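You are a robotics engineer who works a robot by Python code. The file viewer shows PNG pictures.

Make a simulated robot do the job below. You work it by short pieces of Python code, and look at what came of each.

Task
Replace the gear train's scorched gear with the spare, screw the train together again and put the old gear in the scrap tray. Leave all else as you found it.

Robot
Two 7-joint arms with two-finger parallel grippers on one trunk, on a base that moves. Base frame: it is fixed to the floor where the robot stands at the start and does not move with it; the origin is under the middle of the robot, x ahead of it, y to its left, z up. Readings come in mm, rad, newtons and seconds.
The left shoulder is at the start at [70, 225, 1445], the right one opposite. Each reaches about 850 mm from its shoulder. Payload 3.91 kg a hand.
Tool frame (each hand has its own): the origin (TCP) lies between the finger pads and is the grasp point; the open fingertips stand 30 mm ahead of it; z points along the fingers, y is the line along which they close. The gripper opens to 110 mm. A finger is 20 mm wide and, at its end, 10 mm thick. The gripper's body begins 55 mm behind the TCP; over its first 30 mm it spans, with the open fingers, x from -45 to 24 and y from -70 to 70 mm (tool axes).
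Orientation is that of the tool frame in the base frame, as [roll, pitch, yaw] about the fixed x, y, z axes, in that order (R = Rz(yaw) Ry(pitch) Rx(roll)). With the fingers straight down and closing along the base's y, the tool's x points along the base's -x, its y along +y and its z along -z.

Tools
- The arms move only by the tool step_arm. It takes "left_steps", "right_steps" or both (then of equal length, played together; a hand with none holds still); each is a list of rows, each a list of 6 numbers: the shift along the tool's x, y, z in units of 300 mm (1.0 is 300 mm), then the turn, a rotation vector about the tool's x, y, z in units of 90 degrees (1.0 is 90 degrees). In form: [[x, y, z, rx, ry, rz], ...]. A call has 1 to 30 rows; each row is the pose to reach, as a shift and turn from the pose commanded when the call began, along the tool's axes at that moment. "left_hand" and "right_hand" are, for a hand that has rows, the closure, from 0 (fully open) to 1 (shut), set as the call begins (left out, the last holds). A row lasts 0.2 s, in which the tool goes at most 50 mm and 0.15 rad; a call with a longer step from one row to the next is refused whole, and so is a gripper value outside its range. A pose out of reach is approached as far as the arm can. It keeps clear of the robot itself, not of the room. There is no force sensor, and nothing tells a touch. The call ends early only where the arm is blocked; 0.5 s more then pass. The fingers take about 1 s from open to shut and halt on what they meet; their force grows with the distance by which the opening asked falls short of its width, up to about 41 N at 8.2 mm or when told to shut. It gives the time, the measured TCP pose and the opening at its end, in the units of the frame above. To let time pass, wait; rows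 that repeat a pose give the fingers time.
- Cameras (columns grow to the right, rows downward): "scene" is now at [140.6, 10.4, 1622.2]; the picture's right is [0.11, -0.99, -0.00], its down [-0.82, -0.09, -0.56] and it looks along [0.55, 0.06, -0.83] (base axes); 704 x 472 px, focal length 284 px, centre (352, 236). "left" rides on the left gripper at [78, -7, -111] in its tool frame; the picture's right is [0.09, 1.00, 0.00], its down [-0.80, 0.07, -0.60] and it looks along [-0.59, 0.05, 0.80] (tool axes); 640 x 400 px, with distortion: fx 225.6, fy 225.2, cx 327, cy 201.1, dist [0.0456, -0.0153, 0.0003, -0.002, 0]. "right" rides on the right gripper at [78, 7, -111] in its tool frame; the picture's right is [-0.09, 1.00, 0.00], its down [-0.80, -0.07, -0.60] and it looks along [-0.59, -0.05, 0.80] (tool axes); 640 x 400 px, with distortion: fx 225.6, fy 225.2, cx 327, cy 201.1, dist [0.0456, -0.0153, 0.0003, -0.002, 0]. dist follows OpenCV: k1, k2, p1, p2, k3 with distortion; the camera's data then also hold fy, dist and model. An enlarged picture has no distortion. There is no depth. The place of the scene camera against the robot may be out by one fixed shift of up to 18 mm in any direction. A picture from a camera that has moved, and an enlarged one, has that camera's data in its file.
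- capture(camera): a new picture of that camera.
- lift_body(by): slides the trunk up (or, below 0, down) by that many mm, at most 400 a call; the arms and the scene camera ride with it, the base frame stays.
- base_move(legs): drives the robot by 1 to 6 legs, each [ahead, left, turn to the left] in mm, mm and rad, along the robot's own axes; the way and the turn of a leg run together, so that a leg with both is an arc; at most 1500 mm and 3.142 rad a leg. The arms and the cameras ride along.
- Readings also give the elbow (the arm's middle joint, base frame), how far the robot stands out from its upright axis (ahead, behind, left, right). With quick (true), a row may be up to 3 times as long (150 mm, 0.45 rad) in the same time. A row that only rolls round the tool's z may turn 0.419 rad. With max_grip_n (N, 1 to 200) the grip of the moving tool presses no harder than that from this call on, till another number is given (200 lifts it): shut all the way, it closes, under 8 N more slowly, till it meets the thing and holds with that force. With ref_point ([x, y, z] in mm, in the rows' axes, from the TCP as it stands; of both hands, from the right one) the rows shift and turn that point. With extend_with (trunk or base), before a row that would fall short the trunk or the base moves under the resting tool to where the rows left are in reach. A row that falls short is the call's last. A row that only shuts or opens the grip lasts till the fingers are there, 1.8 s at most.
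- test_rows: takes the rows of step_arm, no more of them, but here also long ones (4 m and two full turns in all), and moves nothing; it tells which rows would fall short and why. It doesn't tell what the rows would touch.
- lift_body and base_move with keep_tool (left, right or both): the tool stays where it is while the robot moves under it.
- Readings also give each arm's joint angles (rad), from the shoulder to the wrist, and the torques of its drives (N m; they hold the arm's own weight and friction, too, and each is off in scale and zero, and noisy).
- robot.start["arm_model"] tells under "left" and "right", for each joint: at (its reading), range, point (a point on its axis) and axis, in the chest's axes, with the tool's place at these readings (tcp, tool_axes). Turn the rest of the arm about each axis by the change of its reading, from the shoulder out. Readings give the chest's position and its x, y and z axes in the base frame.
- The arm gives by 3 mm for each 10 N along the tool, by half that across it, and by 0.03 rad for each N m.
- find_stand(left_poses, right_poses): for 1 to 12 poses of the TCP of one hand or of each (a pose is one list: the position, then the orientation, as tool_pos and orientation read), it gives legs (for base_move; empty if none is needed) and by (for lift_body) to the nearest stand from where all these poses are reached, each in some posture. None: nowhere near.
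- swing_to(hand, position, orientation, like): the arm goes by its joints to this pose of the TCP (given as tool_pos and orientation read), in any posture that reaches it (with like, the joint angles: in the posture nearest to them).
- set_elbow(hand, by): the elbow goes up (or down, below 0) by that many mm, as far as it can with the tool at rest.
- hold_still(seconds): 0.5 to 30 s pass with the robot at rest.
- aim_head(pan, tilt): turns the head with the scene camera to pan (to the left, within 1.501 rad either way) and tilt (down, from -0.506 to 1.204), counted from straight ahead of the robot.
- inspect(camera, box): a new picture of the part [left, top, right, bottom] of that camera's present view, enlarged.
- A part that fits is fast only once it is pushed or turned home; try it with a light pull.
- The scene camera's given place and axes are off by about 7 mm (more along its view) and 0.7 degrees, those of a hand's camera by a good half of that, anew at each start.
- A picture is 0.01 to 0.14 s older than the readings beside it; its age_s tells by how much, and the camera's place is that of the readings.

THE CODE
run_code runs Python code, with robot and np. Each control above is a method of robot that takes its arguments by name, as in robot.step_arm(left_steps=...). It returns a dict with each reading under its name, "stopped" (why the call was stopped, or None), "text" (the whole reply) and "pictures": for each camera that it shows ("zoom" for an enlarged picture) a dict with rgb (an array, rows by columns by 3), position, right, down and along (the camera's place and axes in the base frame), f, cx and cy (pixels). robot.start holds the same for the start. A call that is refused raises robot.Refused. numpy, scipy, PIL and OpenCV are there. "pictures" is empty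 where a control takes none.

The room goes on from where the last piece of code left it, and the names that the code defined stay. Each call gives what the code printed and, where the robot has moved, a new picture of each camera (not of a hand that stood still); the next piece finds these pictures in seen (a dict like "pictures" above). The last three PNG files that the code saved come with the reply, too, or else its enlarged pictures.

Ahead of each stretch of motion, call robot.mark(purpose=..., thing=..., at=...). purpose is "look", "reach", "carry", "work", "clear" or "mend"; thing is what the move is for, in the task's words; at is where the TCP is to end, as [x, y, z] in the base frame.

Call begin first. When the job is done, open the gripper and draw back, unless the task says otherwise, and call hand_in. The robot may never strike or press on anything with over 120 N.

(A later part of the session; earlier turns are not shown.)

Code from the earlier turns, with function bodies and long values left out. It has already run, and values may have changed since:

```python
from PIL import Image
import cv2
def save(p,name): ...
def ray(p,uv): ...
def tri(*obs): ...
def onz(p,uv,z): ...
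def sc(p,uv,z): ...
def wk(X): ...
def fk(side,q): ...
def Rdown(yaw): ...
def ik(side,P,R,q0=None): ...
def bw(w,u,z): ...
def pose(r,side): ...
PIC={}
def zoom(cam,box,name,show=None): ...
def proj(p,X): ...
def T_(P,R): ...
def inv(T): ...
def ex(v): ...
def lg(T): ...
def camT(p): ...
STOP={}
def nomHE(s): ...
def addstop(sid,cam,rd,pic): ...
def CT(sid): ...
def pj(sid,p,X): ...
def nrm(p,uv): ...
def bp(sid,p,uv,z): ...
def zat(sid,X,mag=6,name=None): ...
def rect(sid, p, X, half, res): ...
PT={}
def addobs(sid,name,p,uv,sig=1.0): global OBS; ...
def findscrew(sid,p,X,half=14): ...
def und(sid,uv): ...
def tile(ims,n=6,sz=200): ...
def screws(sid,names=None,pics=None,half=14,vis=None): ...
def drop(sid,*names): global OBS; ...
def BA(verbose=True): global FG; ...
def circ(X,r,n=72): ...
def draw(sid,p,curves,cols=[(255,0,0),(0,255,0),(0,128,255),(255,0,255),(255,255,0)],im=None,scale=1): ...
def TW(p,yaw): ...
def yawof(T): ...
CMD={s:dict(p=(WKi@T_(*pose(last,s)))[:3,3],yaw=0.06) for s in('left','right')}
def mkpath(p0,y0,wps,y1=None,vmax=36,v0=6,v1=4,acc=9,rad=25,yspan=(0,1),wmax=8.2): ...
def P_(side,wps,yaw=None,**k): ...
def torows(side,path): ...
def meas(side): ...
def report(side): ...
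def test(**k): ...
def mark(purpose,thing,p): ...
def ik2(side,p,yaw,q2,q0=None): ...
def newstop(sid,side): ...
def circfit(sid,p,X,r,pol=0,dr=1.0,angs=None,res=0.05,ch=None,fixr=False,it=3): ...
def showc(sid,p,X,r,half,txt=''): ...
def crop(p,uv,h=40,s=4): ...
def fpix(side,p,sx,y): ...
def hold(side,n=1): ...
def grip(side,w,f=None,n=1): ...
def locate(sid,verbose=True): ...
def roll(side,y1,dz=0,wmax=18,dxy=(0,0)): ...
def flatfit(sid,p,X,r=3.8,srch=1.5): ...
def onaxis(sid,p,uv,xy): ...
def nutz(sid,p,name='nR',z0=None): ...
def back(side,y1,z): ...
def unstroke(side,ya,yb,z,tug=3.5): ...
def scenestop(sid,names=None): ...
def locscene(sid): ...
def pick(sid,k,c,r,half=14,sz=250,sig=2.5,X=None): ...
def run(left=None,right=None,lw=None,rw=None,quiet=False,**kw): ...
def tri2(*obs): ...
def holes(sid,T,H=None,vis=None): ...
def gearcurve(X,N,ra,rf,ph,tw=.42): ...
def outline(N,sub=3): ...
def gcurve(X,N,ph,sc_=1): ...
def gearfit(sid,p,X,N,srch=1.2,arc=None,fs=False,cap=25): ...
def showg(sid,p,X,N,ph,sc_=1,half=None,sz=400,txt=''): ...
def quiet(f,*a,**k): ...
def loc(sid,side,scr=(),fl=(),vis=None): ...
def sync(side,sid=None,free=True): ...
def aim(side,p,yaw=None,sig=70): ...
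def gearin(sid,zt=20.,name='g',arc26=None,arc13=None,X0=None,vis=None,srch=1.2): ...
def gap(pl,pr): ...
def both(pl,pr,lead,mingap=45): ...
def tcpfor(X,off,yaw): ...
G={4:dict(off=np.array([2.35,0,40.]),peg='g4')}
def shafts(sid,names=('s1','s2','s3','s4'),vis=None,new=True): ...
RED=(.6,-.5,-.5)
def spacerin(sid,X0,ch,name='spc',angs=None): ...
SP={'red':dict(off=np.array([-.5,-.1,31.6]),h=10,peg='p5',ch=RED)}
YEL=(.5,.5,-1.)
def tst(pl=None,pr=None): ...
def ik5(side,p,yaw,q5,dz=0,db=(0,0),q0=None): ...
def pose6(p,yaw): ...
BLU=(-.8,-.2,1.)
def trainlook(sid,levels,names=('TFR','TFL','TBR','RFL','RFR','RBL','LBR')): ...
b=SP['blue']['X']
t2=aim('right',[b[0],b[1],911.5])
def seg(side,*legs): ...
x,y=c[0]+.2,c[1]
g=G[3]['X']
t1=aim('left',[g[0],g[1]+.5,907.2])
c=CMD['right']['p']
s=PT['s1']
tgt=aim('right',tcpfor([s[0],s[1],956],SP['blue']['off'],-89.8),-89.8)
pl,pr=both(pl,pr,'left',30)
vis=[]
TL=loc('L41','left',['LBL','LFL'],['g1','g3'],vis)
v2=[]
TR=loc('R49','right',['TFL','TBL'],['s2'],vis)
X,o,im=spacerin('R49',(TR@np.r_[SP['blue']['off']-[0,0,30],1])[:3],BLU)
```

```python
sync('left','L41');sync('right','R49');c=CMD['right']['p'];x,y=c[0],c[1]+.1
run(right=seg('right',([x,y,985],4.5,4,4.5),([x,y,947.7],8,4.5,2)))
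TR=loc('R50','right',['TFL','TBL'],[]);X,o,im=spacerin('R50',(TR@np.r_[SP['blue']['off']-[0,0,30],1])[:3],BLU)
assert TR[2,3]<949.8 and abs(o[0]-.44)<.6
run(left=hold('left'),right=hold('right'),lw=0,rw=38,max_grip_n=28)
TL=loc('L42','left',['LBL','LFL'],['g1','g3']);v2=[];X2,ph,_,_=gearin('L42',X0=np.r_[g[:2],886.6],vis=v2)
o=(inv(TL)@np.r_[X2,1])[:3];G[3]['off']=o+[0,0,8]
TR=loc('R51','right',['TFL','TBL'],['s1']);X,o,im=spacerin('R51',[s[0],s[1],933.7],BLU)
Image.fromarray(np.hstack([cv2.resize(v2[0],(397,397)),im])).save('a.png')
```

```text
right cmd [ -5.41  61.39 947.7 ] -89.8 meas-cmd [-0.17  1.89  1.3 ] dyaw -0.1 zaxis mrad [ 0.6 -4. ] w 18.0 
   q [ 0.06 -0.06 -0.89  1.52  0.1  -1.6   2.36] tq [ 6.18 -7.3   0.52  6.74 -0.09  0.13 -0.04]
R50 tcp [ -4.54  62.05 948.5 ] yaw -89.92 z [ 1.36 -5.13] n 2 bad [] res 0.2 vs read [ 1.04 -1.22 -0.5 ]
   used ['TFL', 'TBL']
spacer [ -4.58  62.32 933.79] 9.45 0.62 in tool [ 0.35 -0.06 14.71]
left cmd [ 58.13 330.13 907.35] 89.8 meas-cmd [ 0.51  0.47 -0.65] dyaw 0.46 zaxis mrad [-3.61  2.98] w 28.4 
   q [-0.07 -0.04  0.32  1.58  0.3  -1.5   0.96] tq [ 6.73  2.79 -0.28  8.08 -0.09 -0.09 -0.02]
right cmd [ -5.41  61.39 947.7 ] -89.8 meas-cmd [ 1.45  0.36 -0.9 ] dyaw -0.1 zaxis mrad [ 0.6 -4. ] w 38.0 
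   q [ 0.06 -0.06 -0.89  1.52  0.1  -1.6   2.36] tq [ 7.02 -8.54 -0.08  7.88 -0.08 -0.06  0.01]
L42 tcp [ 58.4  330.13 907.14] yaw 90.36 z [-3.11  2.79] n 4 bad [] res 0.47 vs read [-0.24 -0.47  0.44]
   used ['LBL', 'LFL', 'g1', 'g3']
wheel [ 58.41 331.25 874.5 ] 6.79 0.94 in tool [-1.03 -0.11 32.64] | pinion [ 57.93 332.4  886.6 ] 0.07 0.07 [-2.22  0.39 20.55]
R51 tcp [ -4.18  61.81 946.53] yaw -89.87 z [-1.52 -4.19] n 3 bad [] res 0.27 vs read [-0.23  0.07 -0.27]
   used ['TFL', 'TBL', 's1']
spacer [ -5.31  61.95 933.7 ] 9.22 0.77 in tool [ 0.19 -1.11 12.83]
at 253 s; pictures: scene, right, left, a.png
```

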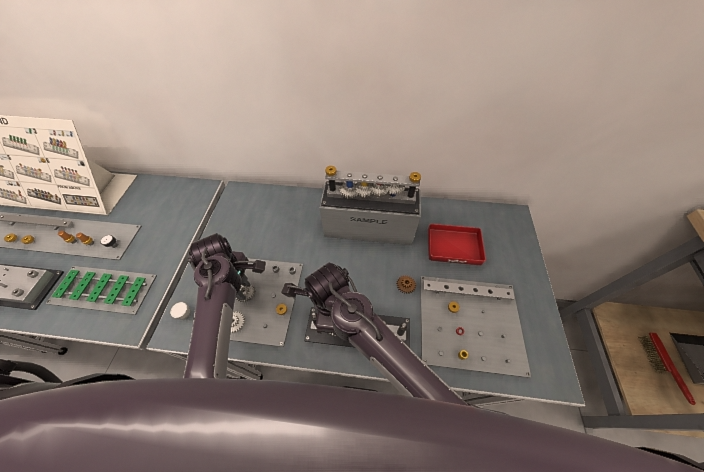

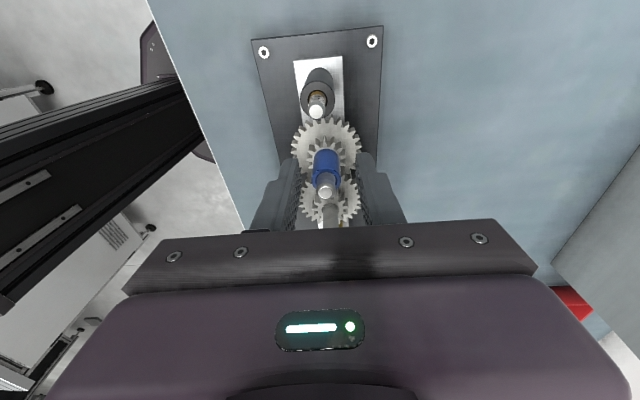

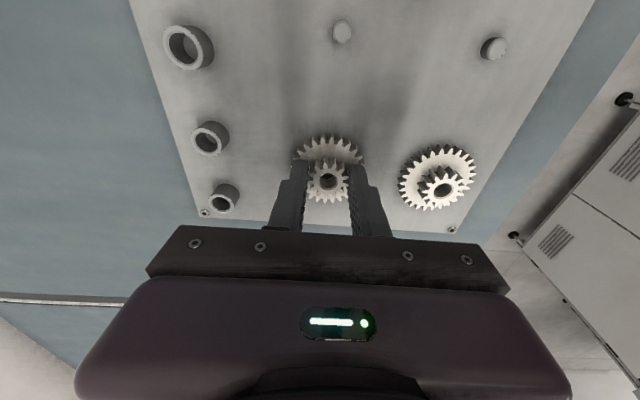

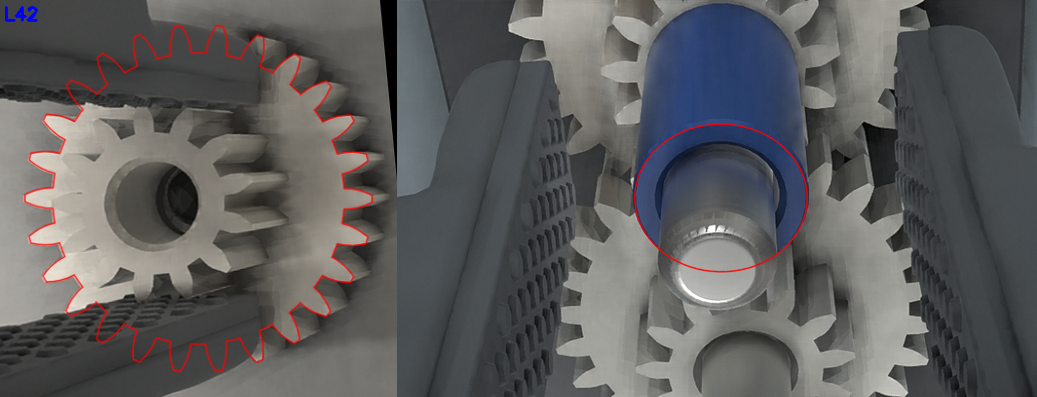

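```python
s=PT['s2'];p=zat('R51',[s[0],s[1],913.8]);X,ph,_,q=gearfit('R51',p,np.r_[s[:2],913.8],13,1.0,arc=(90,110));print('pinion 2',X,ph,q)
sync('left','L42');sync('right','R51');c=CMD['left']['p'];s=PT['s3']
tgt=aim('left',tcpfor([s[0],s[1],957],G[3]['off'],90.3));print(tgt)
pl=P_('left',[[c[0],c[1],1024],[tgt[0],tgt[1],1024],tgt],90.0,rad=[45,18],v0=3,v1=3,acc=7)
c=CMD['right']['p'];b=SP['yellow']['X'];t2=aim('right',[b[0],b[1]-.5,904.5])
pr=P_('right',[[c[0],c[1],1000],[t2[0],t2[1],1000],t2],rad=[20,45],v1=3)
pl,pr=both(pl,pr,'right',30)
mark("carry","third gear, onto its shaft (right hand reaches for the yellow spacer)",tcpfor([s[0],s[1],903.8],G[3]['off'],90.3))
run(left=pl,right=pr)
vis=[];TL=loc('L43','left',['TFR','TBR'],['s4'],vis);v2=[];X2,ph,_,_=gearin('L43',X0=(TL@np.r_[G[3]['off']-[0,0,20.1],1])[:3],vis=v2);print(s)
TR=loc('R52','right',[],['p1','p4'],vis);X,o,im=spacerin('R52',b,YEL)
Image.fromarray(tile(vis+v2[:1],8,150)).save('a.png')
```

```text
pinion 2 [ -5.44  22.31 913.8 ] 6.998447203649201 0.6783069372177124
[ -6.53 -19.89 997.38]
rows 22 20 delay 0 gap 65
left cmd [ -6.53 -19.89 997.38] 90.0 meas-cmd [ 1.73  0.87 -1.28] dyaw 0.42 zaxis mrad [-2.59 -0.02] w 28.4 
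   q [-0.02  0.12 -0.83  1.84  0.39 -1.75  2.03] tq [ 5.44 -4.21  0.78  8.83 -0.03  0.1  -0.1 ]
right cmd [ -38.45 -261.34  902.92] -89.8 meas-cmd [-0.8   0.1   1.58] dyaw -0.1 zaxis mrad [ 0.6 -4. ] w 38.0 
   q [-0.49 -0.03  0.05  1.91  0.03 -1.41  1.49] tq [ 1.89 -0.04 -0.27  7.9   0.02 -0.05  0.05]
L43 tcp [ -4.7  -19.5  996.31] yaw 90.41 z [-3.27 -1.69] n 2 bad [] res 0.27 vs read [ 0.09 -0.48  0.21]
   used ['TFR', 's4']
wheel [ -4.75 -18.47 963.66] 6.87 0.89 in tool [-1.09 -0.07 32.65] | pinion [ -4.71 -18.52 975.76] 6.89 0.38 [-1.01 -0.06 20.55]
[ -5.38 -17.18 946.98]
R52 tcp [ -39.7  -261.21  904.49] yaw -89.91 z [ 0.45 -3.99] n 2 bad [] res 0.21 vs read [-0.45  0.03 -0.01]
   used ['p1', 'p4']
spacer [ -39.18 -260.03  885.9 ] 9.41 1.0 in tool [ 1.25  0.52 18.58]
at 258 s; pictures: scene, right, left, a.png
```

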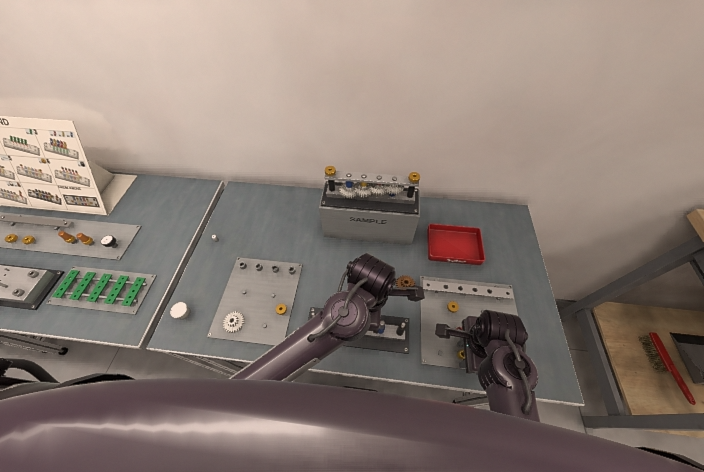

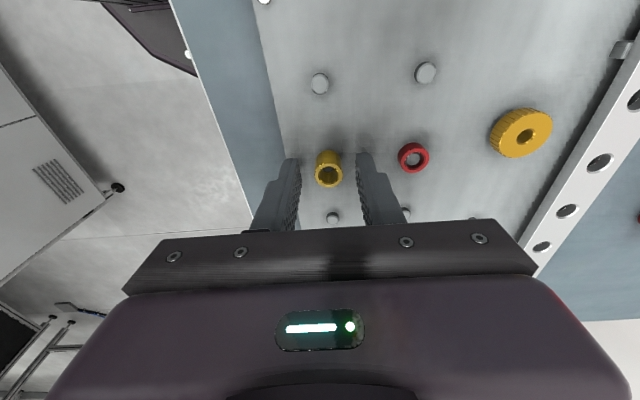

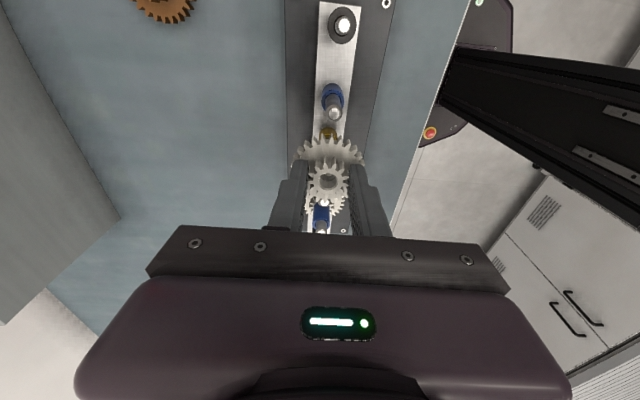

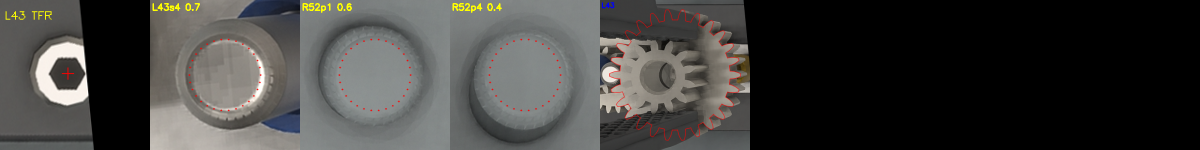

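```python
drop('L43','TFR');vis=[];shafts('L43',('s2',),vis=vis)
p=zat('L43',PT['tR']);X,q=flatfit('L43',p,PT['tR'],2.95);vis.append(showc('L43',p,X,2.95,8,'tR'));print(X-PT['tR'],q);addobs('L43','tR',p,pj('L43',p,X)[0],2.5)
TL=locate('L43');Xg=(TL@np.r_[-1.09,-.07,40.65,1])[:3];print(Xg,s)
Image.fromarray(tile(vis,4,200)).save('a.png')
sync('left','L43');sync('right','R52');c=CMD['left']['p'];e=s[:2]-Xg[:2];x,y=c[:2]+e*[.8,.6]
run(left=seg('left',([x,y,c[2]-5],4,4,4),([x,y,980],4.5,4,4.5),([x,y,958],8,4.5,3),([x,y,951],2.5,2.5,2)))
TL=loc('L44','left',[],['s3','s4']);v2=[];X2,ph,_,_=gearin('L44',X0=(TL@[-1.09,0,20.55,1])[:3],vis=v2);save(PIC['L44g'],'b.png')
```

```text
L43 [('s2', [-0.1, -0.8])]
[-0.22  0.38  0.  ] 3.666774034500122
L43 tcp [ -4.58 -19.75 997.13] yaw 90.43 z [-2.49  0.07] n 3 bad [] res 0.27 vs read [ 0.21 -0.74  1.03]
[ -4.62 -18.66 956.48] [ -5.38 -17.18 946.98]
left cmd [ -5.19 -18.87 951.  ] 90.0 meas-cmd [ 1.44  0.89 -0.4 ] dyaw 0.42 zaxis mrad [-2.59 -0.02] w 28.4 
   q [-0.06  0.09 -0.79  1.73  0.39 -1.62  1.98] tq [ 4.61 -4.64  0.68  8.43 -0.14  0.13 -0.06]
L44 tcp [ -4.93 -17.14 950.36] yaw 90.44 z [-2.62 -0.39] n 2 bad ['s3'] res 2.08 vs read [-1.18  0.84 -0.24]
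   used ['s4']
wheel [ -4.87 -16.08 917.71] 6.8 0.64 in tool [-1.07 -0.15 32.65] | pinion [ -3.26 -16.22 929.81] 5.76 0.21 [-0.91 -1.73 20.55]
at 261 s; pictures: scene, left, a.png, b.png
```

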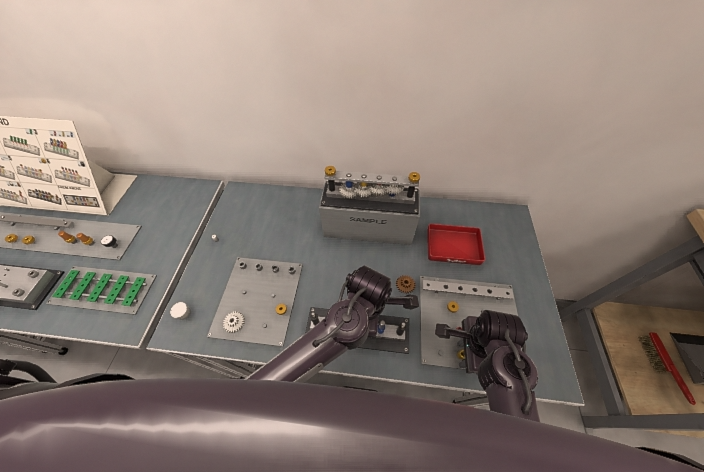

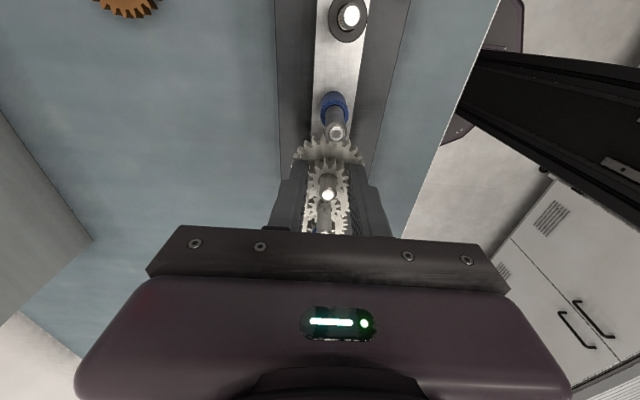

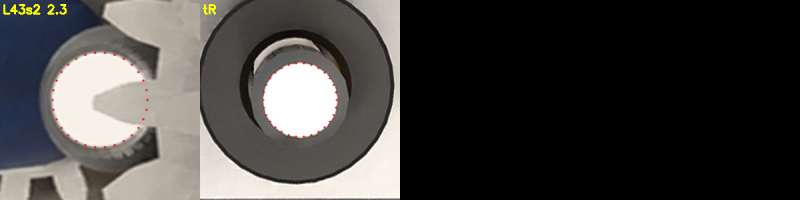

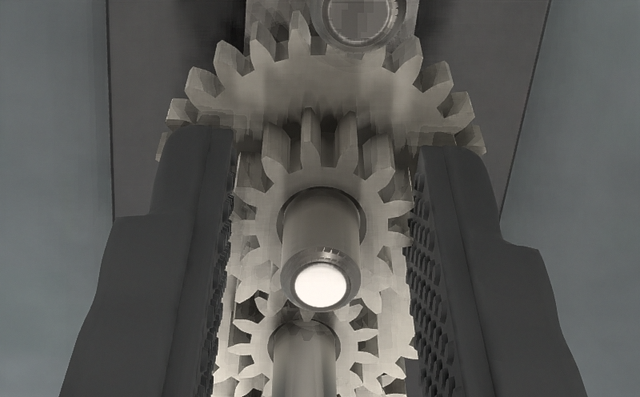

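```python
c=CMD['left']['p']
run(left=P_('left',[[c[0],c[1],943.6]],vmax=3,v0=3,v1=1.5))
TL=loc('L45','left',[],['s3','s4']);assert TL[2,3]<945.8
run(left=hold('left'),right=hold('right'),lw=44,rw=0,max_grip_n=22)
TL=loc('L46','left',[],['s3','s4']);v2=[];X2,ph,_,_=gearin('L46',X0=[s[0],s[1],923.8],vis=v2)
TR=loc('R53','right',[],['p1','p4']);X,o,im=spacerin('R53',b,YEL);SP['yellow']['off']=np.array([o[0],-.1,o[2]+20])
sync('left','L46');sync('right','R53')
c=CMD['left']['p'];g=G[4]['X'];t1=aim('left',[g[0],g[1],907.2]);print(t1)
pl=P_('left',[[c[0],c[1],1000],[t1[0],t1[1],1000],t1],89.8,rad=[20,45],v1=3)
c=CMD['right']['p'];s=PT['s2'];tgt=aim('right',tcpfor([s[0],s[1],956],SP['yellow']['off'],-89.8))
pr=P_('right',[[c[0],c[1],1020],[tgt[0],tgt[1],1020],tgt],rad=[45,18],v0=3,v1=3,acc=7)
pl,pr=both(pl,pr,'left',30)
mark("carry","yellow spacer, onto shaft 2 (left hand reaches for the fourth gear)",tcpfor([s[0],s[1],913.8],SP['yellow']['off'],-89.8))
run(left=pl,right=pr)
vis=[];TL=loc('L47','left',['LBL'],['g1','g2','g3'],vis);v2=[];gearin('L47',X0=np.r_[g[:2],886.6],vis=v2)
TR=loc('R54','right',['TFL','TBL'],['s1','s3'],vis);X,o,im=spacerin('R54',(TR@np.r_[SP['yellow']['off']-[0,0,20],1])[:3],YEL);print(s)
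Image.fromarray(tile(vis+v2[:1],9,130)).save('a.png');Image.fromarray(im).save('b.png')
```

```text
left cmd [ -5.19 -18.87 943.6 ] 90.0 meas-cmd [0.13 1.07 1.8 ] dyaw 0.31 zaxis mrad [-2.59 -0.01] w 28.4 
   q [-0.07  0.08 -0.79  1.71  0.39 -1.6   1.98] tq [ 4.28 -3.64  0.41  8.2   0.01 -0.04  0.02]
L45 tcp [ -5.33 -17.61 945.24] yaw 90.35 z [-2.58 -0.17] n 2 bad ['s3'] res 1.09 vs read [-0.28  0.18 -0.16]
   used ['s4']
left cmd [ -5.19 -18.87 943.6 ] 90.0 meas-cmd [0.03 1.42 2.2 ] dyaw 0.42 zaxis mrad [-2.59 -0.02] w 43.5 
   q [-0.07  0.08 -0.79  1.71  0.39 -1.6   1.98] tq [ 4.96 -4.98  0.36  8.76  0.01  0.04 -0.07]
right cmd [ -39.7  -261.21  904.49] -89.8 meas-cmd [ 0.43 -0.44  0.11] dyaw -0.04 zaxis mrad [-5.59 -0.02] w 17.8 
   q [-0.49 -0.03  0.06  1.9   0.03 -1.42  1.48] tq [ 2.3  -1.02  0.01  7.91 -0.13 -0.14 -0.02]
L46 tcp [ -5.54 -17.23 945.69] yaw 90.43 z [-2.59 -0.21] n 2 bad ['s3'] res 0.41 vs read [-0.38  0.22 -0.11]
   used ['s4']
wheel [ -5.47 -16.28 911.7 ] 6.94 0.65 in tool [-0.96 -0.16 33.99] | pinion [ -5.66 -18.33 923.8 ] 16.9 0.14 [ 1.09  0.07 21.89]
R53 tcp [ -39.82 -260.98  904.47] yaw -89.84 z [-5.83  0.13] n 2 bad [] res 0.21 vs read [-0.55  0.67 -0.13]
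   used ['p1', 'p4']
spacer [ -40.01 -260.2   885.9 ] 9.16 0.79 in tool [ 0.77 -0.08 18.58]
[-24.47 332.55 908.97]
rows 20 19 delay 0 gap 37
left cmd [-24.47 332.55 908.97] 89.8 meas-cmd [-0.15 -2.14 -3.37] dyaw 0.62 zaxis mrad [-2.58 -2.02] w 43.5 
   q [-0.29 -0.17  0.41  1.8   0.3  -1.47  0.84] tq [ 2.88  2.72 -0.52  8.55  0.03  0.03 -0.01]
right cmd [ -5.68  22.21 995.38] -89.8 meas-cmd [1.04 1.74 0.22] dyaw -0.04 zaxis mrad [-5.59 -0.02] w 17.3 
   q [ 0.    0.01 -0.81  1.75  0.07 -1.74  2.32] tq [ 6.63 -6.48 -0.27  8.04 -0.05 -0.11  0.04]
L47 tcp [-24.86 332.03 906.69] yaw 90.37 z [-1.41 -1.48] n 3 bad [] res 0.62 vs read [-0.25  1.61  1.09]
   used ['LBL', 'g2', 'g3']
wheel [-25.24 331.49 874.5 ] 7.09 0.93 in tool [ 0.49  0.33 32.19] | pinion [-24.95 333.22 886.6 ] 2.79 0.09 [-1.22  0.05 20.09]
R54 tcp [ -4.38  23.3  997.43] yaw -89.87 z [-5.4  -0.76] n 2 bad [] res 0.22 vs read [ 0.27 -0.64  1.83]
   used ['s1', 's3']
spacer [ -4.55  24.14 978.86] 9.13 0.83 in tool [ 0.85 -0.07 18.58]
[ -5.45  22.41 946.97]
at 269 s; pictures: scene, right, left, a.png, b.png
```

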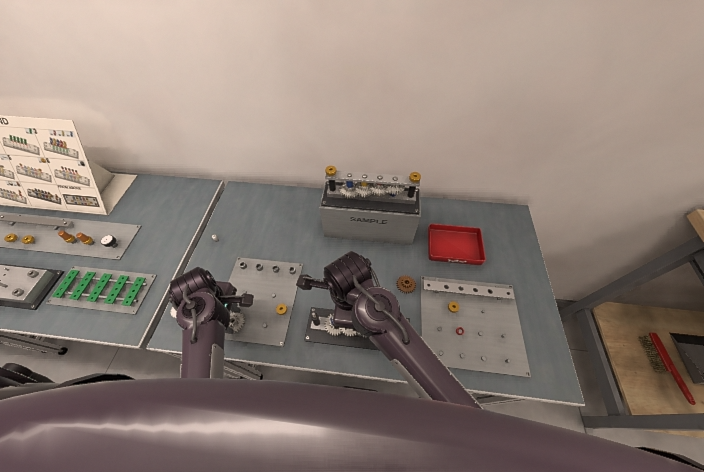

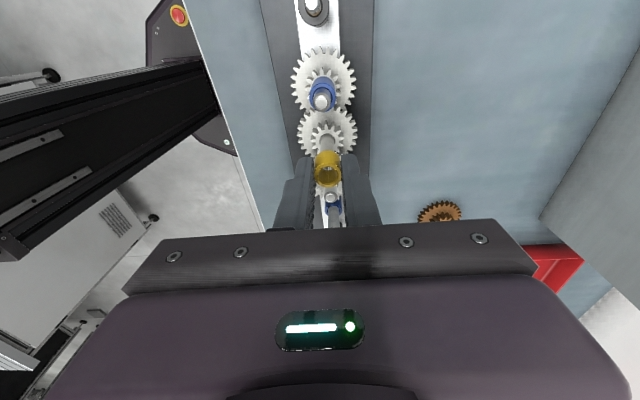

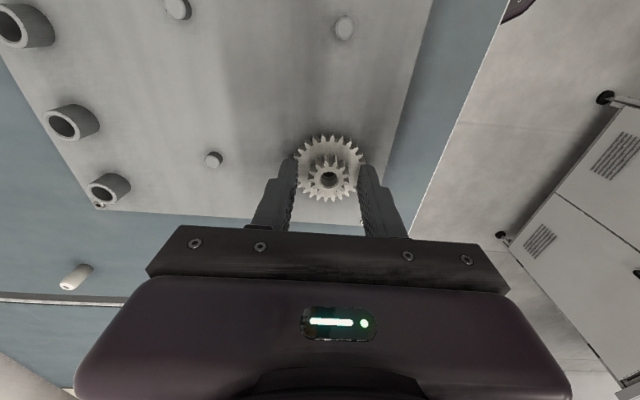

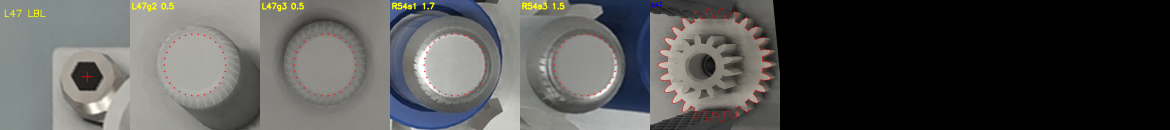

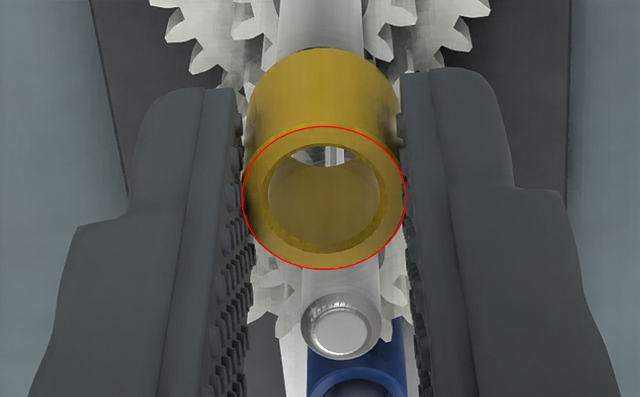

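```python
sync('left','L47');sync('right','R54');c=CMD['right']['p'];x,y=c[0]-.8,c[1]-1.1
run(right=seg('right',([x,y,c[2]-5],4,4,4),([x,y,978],4,4,4.5),([x,y,951.8],8,4.5,2)))
TR=loc('R55','right',['TFL','TBL'],['s1']);X,o,im0=spacerin('R55',(TR@np.r_[SP['yellow']['off']-[0,0,20],1])[:3],YEL)
assert TR[2,3]<954 and abs(o[0]-.8)<.7
run(left=hold('left'),right=hold('right'),lw=0,rw=38,max_grip_n=28)
TL=loc('L48','left',['LBL'],['g2','g3']);v2=[];X2,ph,_,_=gearin('L48',X0=np.r_[g[:2],886.6],vis=v2)
o=(inv(TL)@np.r_[X2,1])[:3];G[4]['off']=o+[0,0,8]
TR=loc('R56','right',['TFL','TBL'],['s1','s2']);X,o,im=spacerin('R56',[s[0],s[1],933.7],YEL)
s=PT['s3'];p=zat('R56',[s[0],s[1],923.8]);X,ph,_,q=gearfit('R56',p,np.r_[s[:2],923.8],13,1.2);print('pinion 3',X,ph,q,onaxis('R56',p,pj('R56',p,X)[0],s))
Image.fromarray(np.hstack([cv2.resize(showg('R56',p,X,13,ph),(397,397)),im])).save('a.png')
```

```text
right cmd [ -5.18  22.2  951.8 ] -89.8 meas-cmd [-1.41  0.14  0.4 ] dyaw -0.04 zaxis mrad [-4.59 -0.01] w 17.3 
   q [-0.01  0.02 -0.81  1.64  0.08 -1.62  2.3 ] tq [ 5.03 -5.2  -0.61  5.47 -0.02  0.21  0.03]
R55 tcp [ -5.66  21.59 952.32] yaw -89.86 z [-4.55  0.02] n 1 bad [] res 0.25 vs read [ 0.93 -0.75  0.12]
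   used ['s1']
spacer [ -5.82  22.36 933.74] 9.19 0.78 in tool [ 0.77 -0.08 18.58]
left cmd [-24.86 332.03 906.69] 89.8 meas-cmd [ 0.02 -1.33 -1.09] dyaw 0.51 zaxis mrad [-1.56 -6.01] w 28.3 
   q [-0.29 -0.17  0.42  1.8   0.29 -1.46  0.83] tq [ 3.73  2.41 -0.1   8.39 -0.02  0.04  0.01]
right cmd [ -5.18  22.2  951.8 ] -89.8 meas-cmd [-0.96 -0.1  -2.7 ] dyaw -0.04 zaxis mrad [-5.59 -2.02] w 38.3 
   q [-0.01  0.02 -0.81  1.63  0.08 -1.61  2.3 ] tq [ 6.64 -6.99 -0.07  7.99 -0.1  -0.09  0.02]
L48 tcp [-25.44 332.15 907.51] yaw 90.26 z [-0.63 -5.38] n 3 bad [] res 0.77 vs read [-0.59  1.46  1.91]
   used ['LBL', 'g2', 'g3']
wheel [-25.39 331.34 874.5 ] 6.67 0.94 in tool [ 0.63 -0.06 33.01] | pinion [-25.91 332.6  886.6 ] 27.49 0.09 [-0.56  0.46 20.91]
R56 tcp [ -5.64  21.6  948.98] yaw -89.9 z [-5.58 -1.88] n 2 bad [] res 0.67 vs read [ 0.5  -0.5  -0.12]
   used ['s1', 's2']
spacer [ -5.58  22.49 933.7 ] 9.24 0.72 in tool [ 0.92  0.14 15.28]
pinion 3 [ -5.4  -17.04 923.8 ] 7.1584694102151305 0.6093994975090027 (np.float64(923.6247705267563), np.float64(0.02809383232759767))
at 273 s; pictures: scene, right, left, a.png
```

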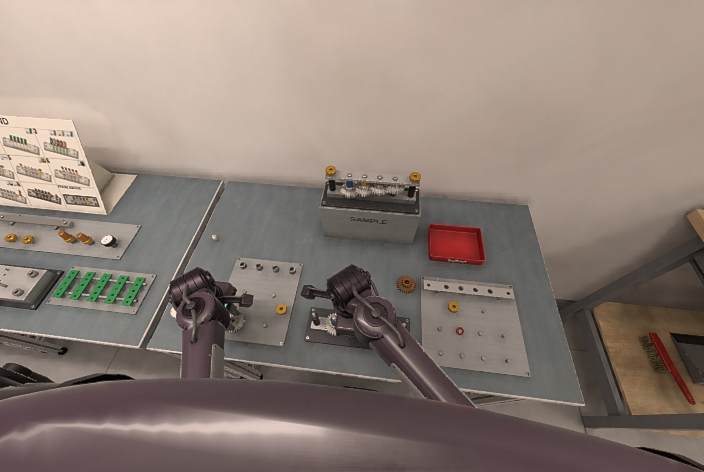

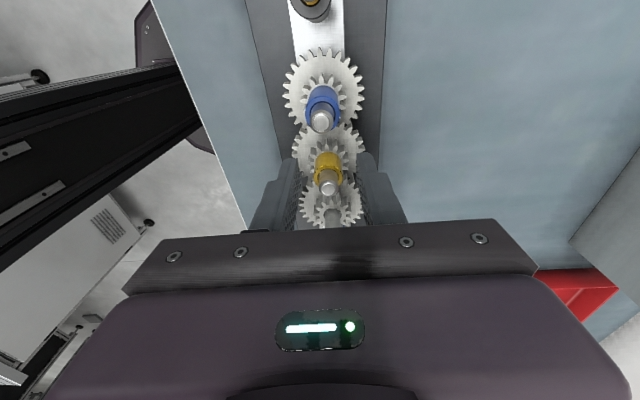

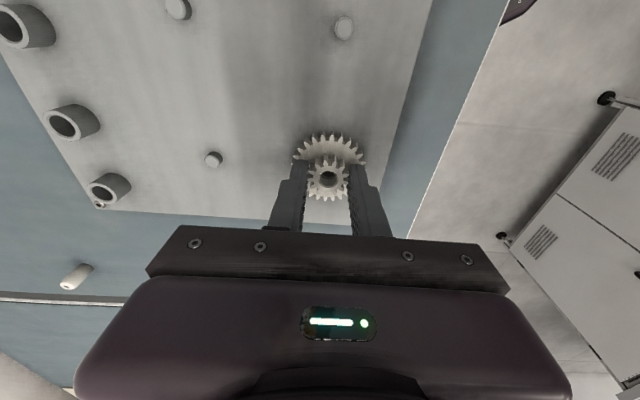

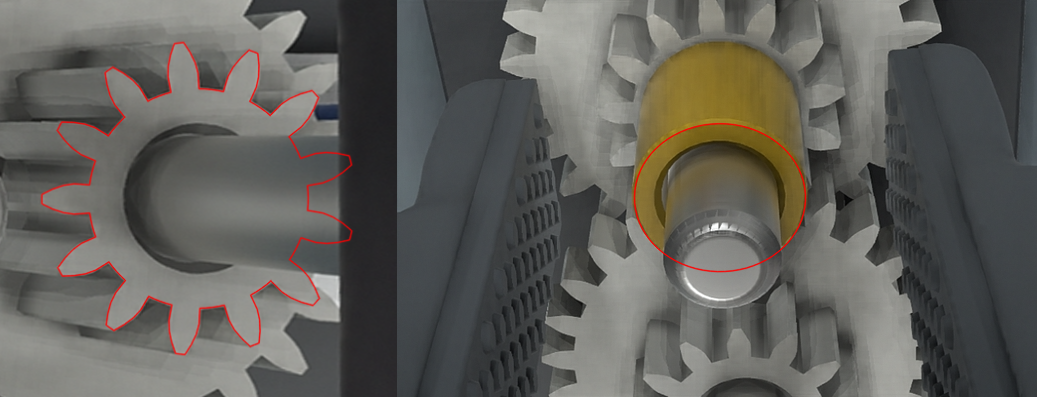

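```python
p=PIC['L48g'];X,ph,sc_,q=gearfit('L48',p,np.r_[g[:2],874.5],26,1.2,arc=(270,50),fs=True);print('scale',sc_,X,q)
for sid_,gg in(('L42',G[3]['X']),('L36',G[2]['X'])): print(sid_,gearfit(sid_,PIC[sid_+'g'],np.r_[gg[:2],874.5],26,1.2,arc=(270,50),fs=True))
drop('L48','LBL');TL=locate('L48');X2,ph,_,_=gearin('L48',X0=np.r_[g[:2],886.6]);G[4]['off']=(inv(TL)@np.r_[X2,1])[:3]+[0,0,8]
sync('left','L48');sync('right','R56');c=CMD['left']['p'];s=PT['s4']
tgt=aim('left',tcpfor([s[0],s[1],957],G[4]['off'],90.3));print(tgt)
pl=P_('left',[[c[0],c[1],1024],[tgt[0],tgt[1],1024],tgt],90.15,rad=[45,18],v0=3,v1=3,acc=7)
c=CMD['right']['p'];b=SP['red']['X'];t2=aim('right',[b[0],b[1],899.2],-30)
pr=P_('right',[[c[0],c[1],1000],[t2[0],t2[1],1000],t2],-30,rad=[20,45],v1=3,yspan=(50,-40))
pl,pr=both(pl,pr,'right',30)
mark("carry","fourth gear, onto its shaft (right hand reaches for the red spacer)",tcpfor([s[0],s[1],913.8],G[4]['off'],90.3))
run(left=pl,right=pr)
vis=[];TL=loc('L49','left',['TFR','TBR','RFL'],['s3'],vis);v2=[];X2,ph,_,_=gearin('L49',X0=(TL@np.r_[G[4]['off']-[0,0,20.1],1])[:3],vis=v2);print(s)
TR=loc('R57','right',['RFL','TBR','RFR'],['p1','p2','p4'],vis);X,o,im=spacerin('R57',b,RED)
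Image.fromarray(tile(vis+v2[:1],9,130)).save('a.png')
```

```text
scale 1.0012195955799716 [-25.39 331.37 874.5 ] 0.9445005655288696
L42 (array([ 58.43, 331.26, 874.5 ]), np.float64(6.767258711964698), np.float64(1.0007259038915752), np.float64(0.9399210214614868))
L36 (array([-25.88, 247.31, 874.5 ]), np.float64(6.822602384005339), np.float64(1.002962030043151), np.float64(0.8894069194793701))
L48 tcp [-25.25 332.18 907.3 ] yaw 90.13 z [-1.26 -5.84] n 2 bad [] res 0.52 vs read [-0.4   1.49  1.7 ]
wheel [-25.2  331.27 874.5 ] 6.5 0.95 in tool [ 0.72 -0.08 32.8 ] | pinion [-25.61 332.51 886.6 ] 27.35 0.1 [-0.45  0.34 20.7 ]
[ -6.18 -55.44 997.71]
rows 23 18 delay 0 gap 36
left cmd [ -6.18 -55.44 997.71] 90.2 meas-cmd [ 1.26 -1.23 -0.71] dyaw 0.16 zaxis mrad [-1.57 -4.01] w 28.3 
   q [ 0.03  0.05 -0.9   1.76  0.35 -1.75  2.12] tq [ 5.7  -6.07  0.54  8.7  -0.08  0.05 -0.01]
right cmd [  20.79 -260.92  898.47] -30.0 meas-cmd [0.09 1.07 0.53] dyaw -0.2 zaxis mrad [-3.16  2.52] w 38.3 
   q [-0.27  0.02  0.11  1.73 -0.42 -1.45  0.85] tq [ 5.68  0.52  0.01  7.42 -0.02 -0.17  0.05]
L49 tcp [ -5.06 -56.91 997.26] yaw 90.36 z [-1.11 -4.7 ] n 3 bad [] res 0.2 vs read [-0.14 -0.24  0.26]
   used ['TFR', 'TBR', 's3']
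wheel [ -5.   -57.82 964.46] 6.8 0.9 in tool [ 0.75 -0.09 32.8 ] | pinion [ -4.84 -57.94 976.56] 7.45 0.31 [ 0.93 -0.24 20.7 ]
[ -5.26 -56.75 946.93]
R57 tcp [  21.09 -260.61  899.54] yaw -30.18 z [-3.47  2.41] n 5 bad [] res 0.54 vs read [ 0.21 -0.76  0.54]
   used ['TBR', 'RFR', 'p4', 'p1', 'p2']
spacer [  19.72 -260.27  875.9 ] 9.42 1.0 in tool [ 1.26 -0.4  23.65]
at 279 s; pictures: scene, right, left, a.png
```

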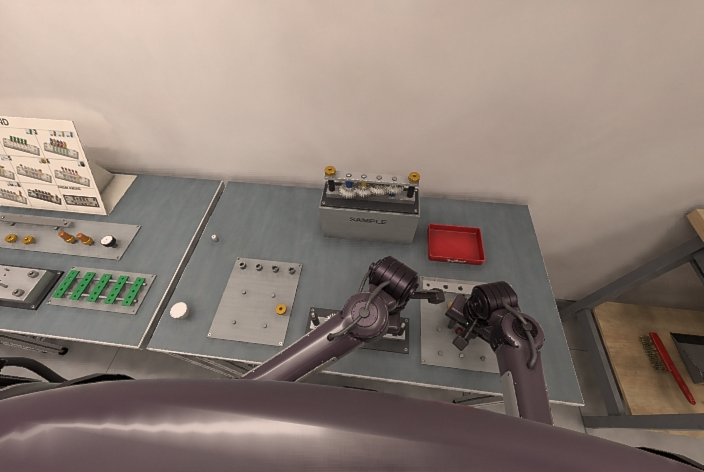

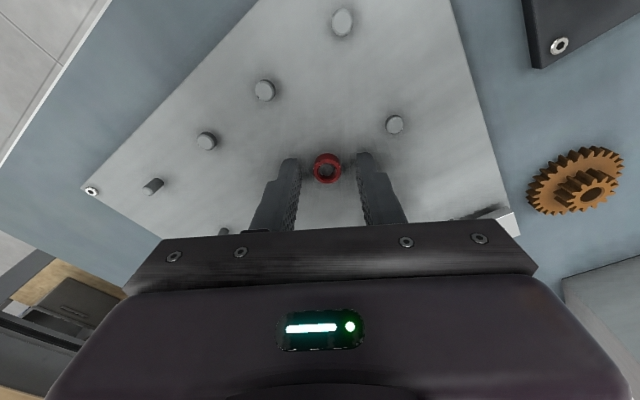

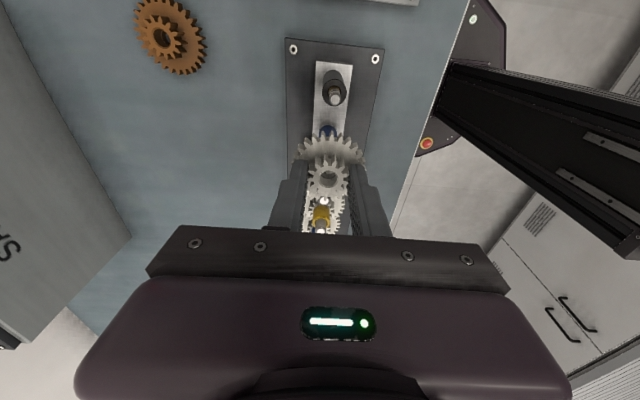

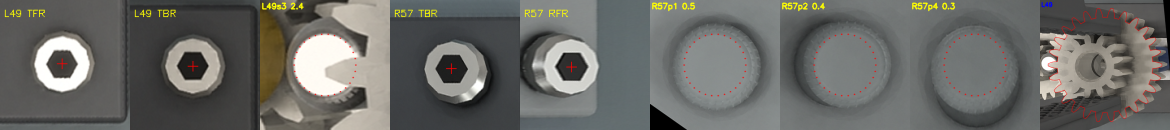

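```python
sync('left','L49');sync('right','R57');c=CMD['left']['p'];x,y=c[0]-.2,c[1]+.55;cr=CMD['right']['p']
run(left=seg('left',([x,y,c[2]-5],4,4,4),([x,y,980],4.5,4,4.5),([x,y,968],6,4.5,3),([x,y,953.8],2.5,2.5,1.5)),right=P_('right',[[cr[0]-.5,cr[1],898.0]],v0=1,v1=1))
TL=loc('L50','left',['TFR','TBR'],['s4']);v2=[];X2,ph,_,_=gearin('L50',X0=(TL@np.r_[G[4]['off']-[0,0,20.1],1])[:3],vis=v2);save(PIC['L50g'],'a.png')
TR=loc('R58','right',['TBR','RFR'],['p1','p2','p4'])
```

```text
left cmd [ -5.26 -56.36 953.8 ] 90.2 meas-cmd [-0.44 -0.8   0.6 ] dyaw 0.16 zaxis mrad [ 0.62 -6.  ] w 28.3 
   q [-0.01  0.04 -0.86  1.66  0.35 -1.62  2.09] tq [ 4.2  -4.94  0.54  8.12 -0.08  0.02 -0.04]
right cmd [  20.59 -260.61  898.  ] -30.0 meas-cmd [ 0.03 -0.11  0.4 ] dyaw -0.2 zaxis mrad [-3.16  2.52] w 38.3 
   q [-0.27  0.02  0.11  1.72 -0.42 -1.45  0.85] tq [ 5.41  0.09  0.3   7.74 -0.07 -0.09  0.02]
L50 tcp [ -5.45 -55.89 954.75] yaw 90.33 z [ 0.62 -5.65] n 3 bad [] res 0.23 vs read [0.25 1.28 0.35]
   used ['TFR', 'TBR', 's4']
wheel [ -5.31 -56.81 921.96] 6.73 0.88 in tool [ 0.74 -0.11 32.8 ] | pinion [ -5.93 -55.6  934.06] 27.61 0.13 [-0.41  0.49 20.7 ]
R58 tcp [  20.89 -260.8   898.11] yaw -30.19 z [-3.51  1.63] n 5 bad [] res 0.59 vs read [ 0.27 -0.08 -0.29]
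   used ['TBR', 'RFR', 'p1', 'p2', 'p4']
at 282 s; pictures: scene, left, a.png
```

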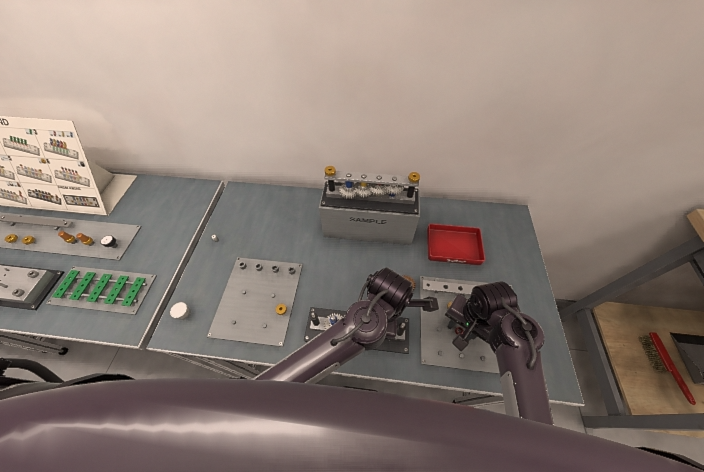

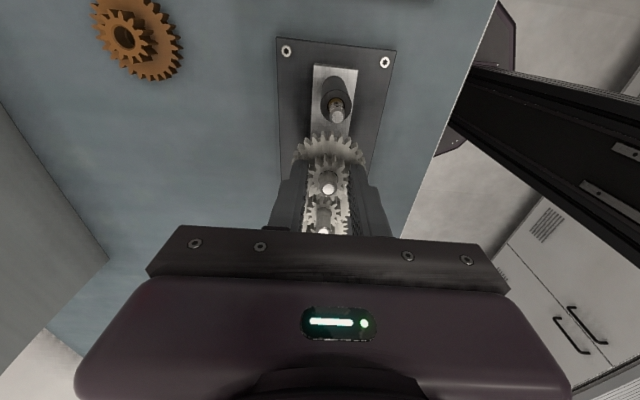

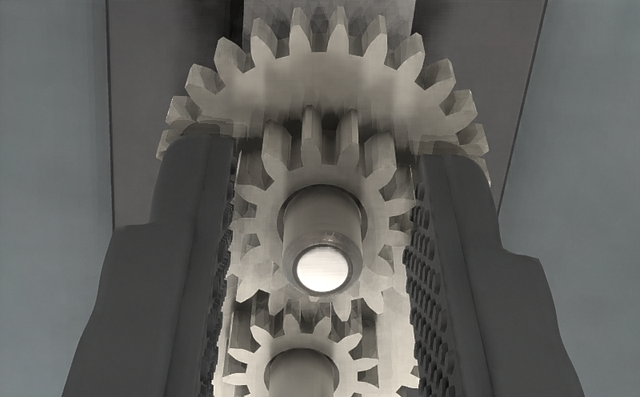

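```python
run(left=hold('left'),right=hold('right'),lw=44,rw=0,max_grip_n=22)
TL=loc('L51','left',['TFR','TBR'],['s4'])
TR=loc('R59','right',['TBR','RFR'],['p1','p2','p4']);X,o,im=spacerin('R59',b,RED);SP['red']['off']=np.array([o[0],-.1,o[2]+10])
sync('left','L51');sync('right','R59')
c=CMD['left']['p'];g=PT['pnL'];t1=aim('left',[g[0],g[1],901],170);print(t1)
pl=P_('left',[[c[0],c[1],1000],[t1[0],t1[1],1000],t1],170,rad=[20,40],v1=3,yspan=(130,-30))
c=CMD['right']['p'];s=PT['s3'];tgt=aim('right',tcpfor([s[0],s[1],957],SP['red']['off'],-89.8),-89.8)
pr=P_('right',[[c[0],c[1],1014],[tgt[0],tgt[1],1014],tgt],-89.8,rad=[45,18],v0=3,v1=3,acc=7,yspan=(80,-30))
pl,pr=both(pl,pr,'left',30)
mark("carry","red spacer, onto shaft 3 (left hand reaches for the left thumb nut)",tcpfor([s[0],s[1],923.8],SP['red']['off'],-89.8))
run(left=pl,right=pr)
vis=[];TL=loc('L52','left',['LFR','LFL','TBL','TFL'],['g3','g1'],vis)
TR=loc('R60','right',['TFR','TBR'],['s1','s2','s4'],vis);X,o,im=spacerin('R60',(TR@np.r_[SP['red']['off']-[0,0,10],1])[:3],RED);print(s)
Image.fromarray(tile(vis,10,120)).save('a.png');Image.fromarray(im).save('b.png')
```

```text
left cmd [ -5.26 -56.36 953.8 ] 90.2 meas-cmd [-1.25  2.05  0.9 ] dyaw 0.16 zaxis mrad [ 0.62 -6.  ] w 43.5 
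   q [-0.01  0.04 -0.86  1.66  0.35 -1.62  2.08] tq [ 5.62 -5.92 -0.03  8.24 -0.08  0.04 -0.03]
right cmd [  20.59 -260.61  898.  ] -30.0 meas-cmd [-0.15  0.36  0.7 ] dyaw -0.2 zaxis mrad [-2.53 -0.37] w 18.1 
   q [-0.28  0.03  0.1   1.73 -0.41 -1.44  0.85] tq [ 5.29 -0.55  0.32  7.99 -0.2  -0.22 -0.04]
L51 tcp [ -5.7  -54.39 954.26] yaw 90.32 z [-0.64 -5.4 ] n 3 bad ['s4'] res 0.5 vs read [ 0.81 -0.07 -0.44]
   used ['TFR', 'TBR']
R59 tcp [  20.84 -260.41  898.16] yaw -30.19 z [-2.72 -1.35] n 5 bad [] res 0.49 vs read [ 0.39 -0.16 -0.54]
   used ['TBR', 'RFR', 'p1', 'p2', 'p4']
spacer [  19.83 -259.97  875.9 ] 9.39 0.99 in tool [ 1.05 -0.07 22.27]
[ 21.66 213.41 901.1 ]
rows 20 18 delay 1 gap 35
left cmd [ 21.66 213.41 901.1 ] 170.0 meas-cmd [-1.44 -1.17 -1.6 ] dyaw 0.0 zaxis mrad [-1.61 -3.36] w 43.5 
   q [-0.24 -0.08 -0.05  1.7   0.71 -1.44  2.29] tq [ 4.89  0.29 -0.8   8.09  0.05  0.06  0.03]
right cmd [ -4.7  -17.56 989.5 ] -89.8 meas-cmd [ 0.25 -2.4  -0.7 ] dyaw 0.07 zaxis mrad [-4.6   1.98] w 17.7 
   q [-0.09  0.07 -0.7   1.83 -0.01 -1.72  2.28] tq [ 5.73 -5.31 -0.18  8.17 -0.1  -0.05  0.  ]
L52 tcp [ 20.63 213.42 899.84] yaw 169.97 z [-1.76 -4.04] n 3 bad [] res 0.73 vs read [0.41 1.18 0.34]
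   used ['TBL', 'TFL', 'g1']
R60 tcp [ -4.68 -18.74 988.87] yaw -89.63 z [-4.75  2.05] n 3 bad [] res 0.43 vs read [-0.22  1.22  0.07]
   used ['s1', 's2', 's4']
spacer [ -4.89 -17.74 966.61] 9.44 1.0 in tool [ 0.95 -0.1  22.27]
[ -5.38 -17.18 946.98]
at 289 s; pictures: scene, right, left, a.png, b.png
```

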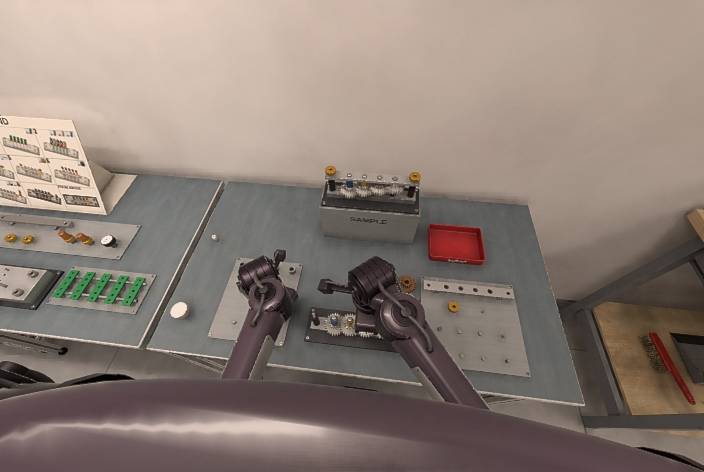

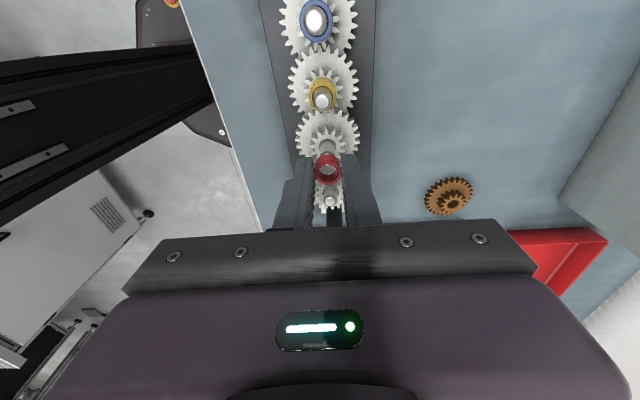

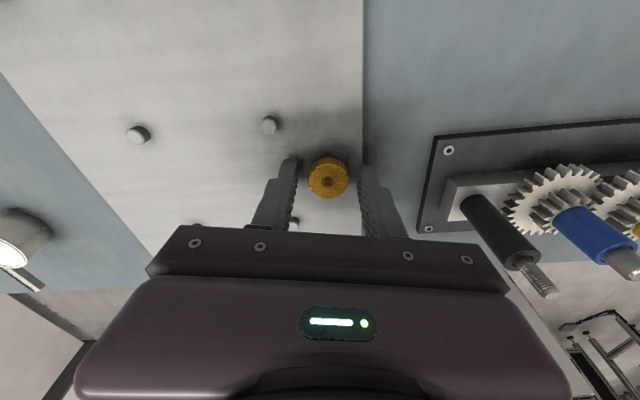

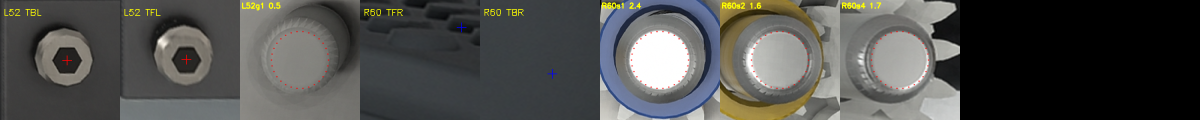

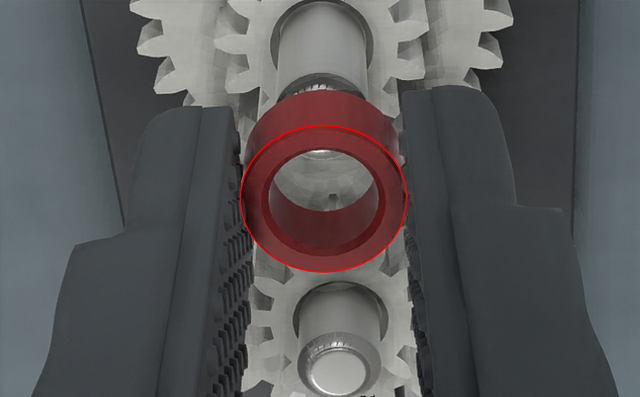

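```python
sync('left','L52');sync('right','R60');c=CMD['right']['p'];x,y=c[0]-.4,c[1]+.3
run(right=seg('right',([x,y,c[2]-5],4,4,4),([x,y,972],4,4,4.5),([x,y,955.4],5,4.5,1.5)))
TR=loc('R61','right',[],['s1','s2']);X,o,im0=spacerin('R61',(TR@np.r_[SP['red']['off']-[0,0,10],1])[:3],RED)
assert TR[2,3]<957.5 and abs(o[0]-1)<.7
run(right=hold('right'),rw=46,quiet=True)
TR=loc('R62','right',[],['s1','s2','s3']);sync('right','R62')
c=CMD['right']['p'];t2=aim('right',[136.3,-289.9,904.3]);print(t2)
mark("reach","bridge",[136.3,-289.9,904])
run(right=P_('right',[[c[0],c[1],1000],[t2[0],t2[1],985],t2],rad=[18,45],v1=3))
vis=[];TR=loc('R63','right',[],['p2','p4','p5','p6'],vis)
def bholes(sid,Xc,vis=None,z=None,offs=(59.33,19.78,-19.78)):
    T=STOP[sid]['tool'];out=[]
    for d in offs:
        X0=np.array(Xc,float)+[0,d,0];p=zat(sid,X0);X,r,q=circfit(sid,p,X0,7.36,-1,1.6,it=4);out.append(X);print(X,round(r,2),round(q,2),'tool',(inv(T)@np.r_[X,1])[:3])
        if vis is not None: vis.append(showc(sid,p,X,r,16))
    out=np.array(out);print('pitch',np.linalg.norm(out[0]-out[-1])/2,'turn',np.degrees(np.arctan2(-(out[0,0]-out[-1,0]),out[0,1]-out[-1,1])).round(2));return out
Hh=bholes('R63',[136.3,-289.9,884.5],vis)
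p,o_=trainlook('S6',[1,2,3,4]);save(p,'b.png');Image.fromarray(tile(vis,7,150)).save('a.png')
```

```text
right cmd [ -5.08 -18.44 955.4 ] -89.8 meas-cmd [-0.84  0.91  0.8 ] dyaw 0.07 zaxis mrad [-4.6   1.98] w 17.7 
   q [-0.09  0.07 -0.71  1.75  0.   -1.63  2.28] tq [ 5.26 -5.47 -0.13  7.92 -0.14 -0.02  0.01]
R61 tcp [ -5.66 -17.72 956.21] yaw -89.81 z [-4.56  1.9 ] n 2 bad [] res 0.47 vs read [ 0.26 -0.19  0.01]
   used ['s1', 's2']
spacer [ -5.87 -16.73 933.94] 9.43 0.88 in tool [ 0.95 -0.1  22.27]
R62 tcp [ -5.73 -17.73 954.92] yaw -89.74 z [-4.6  -5.88] n 3 bad [] res 0.67 vs read [-0.3   0.26 -0.48]
   used ['s1', 's2', 's3']
[ 136.35 -289.73  903.59]
right cmd [ 136.35 -289.73  903.59] -89.8 meas-cmd [-1.21 -2.31 -0.59] dyaw 0.13 zaxis mrad [-4.56 -6.03] w 46.0 
   q [ 0.09  0.03  0.12  1.38 -0.13 -1.48  1.58] tq [10.44  0.84  0.4   7.78 -0.13 -0.04 -0.06]
R63 tcp [ 136.46 -291.    903.33] yaw -89.63 z [-4.48 -4.09] n 4 bad [] res 0.47 vs read [1.31 1.04 0.33]
   used ['p2', 'p4', 'p5', 'p6']
[ 136.34 -229.51  884.5 ] 7.2 1.0 tool [61.57  0.36 18.58]
[ 136.4  -268.52  884.5 ] 6.91 0.57 tool [22.56  0.16 18.73]
[ 136.47 -306.91  884.5 ] 7.07 0.74 tool [-15.83  -0.01  18.89]
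pitch 38.700135100306255 turn 0.1
gear 1 [ -5.24  62.15 891.8 ] phase 7.69 q 0.74 z 892.99
gear 2 [ -5.45  22.23 901.8 ] phase 7.01 q 0.75 z 901.7
gear 3 [ -5.29 -17.12 911.8 ] phase 6.86 q 0.76 z 912.11
gear 4 [ -5.53 -55.98 921.8 ] phase 6.8 q 0.93 z 920.39
at 296 s; pictures: scene, right, b.png, a.png
```

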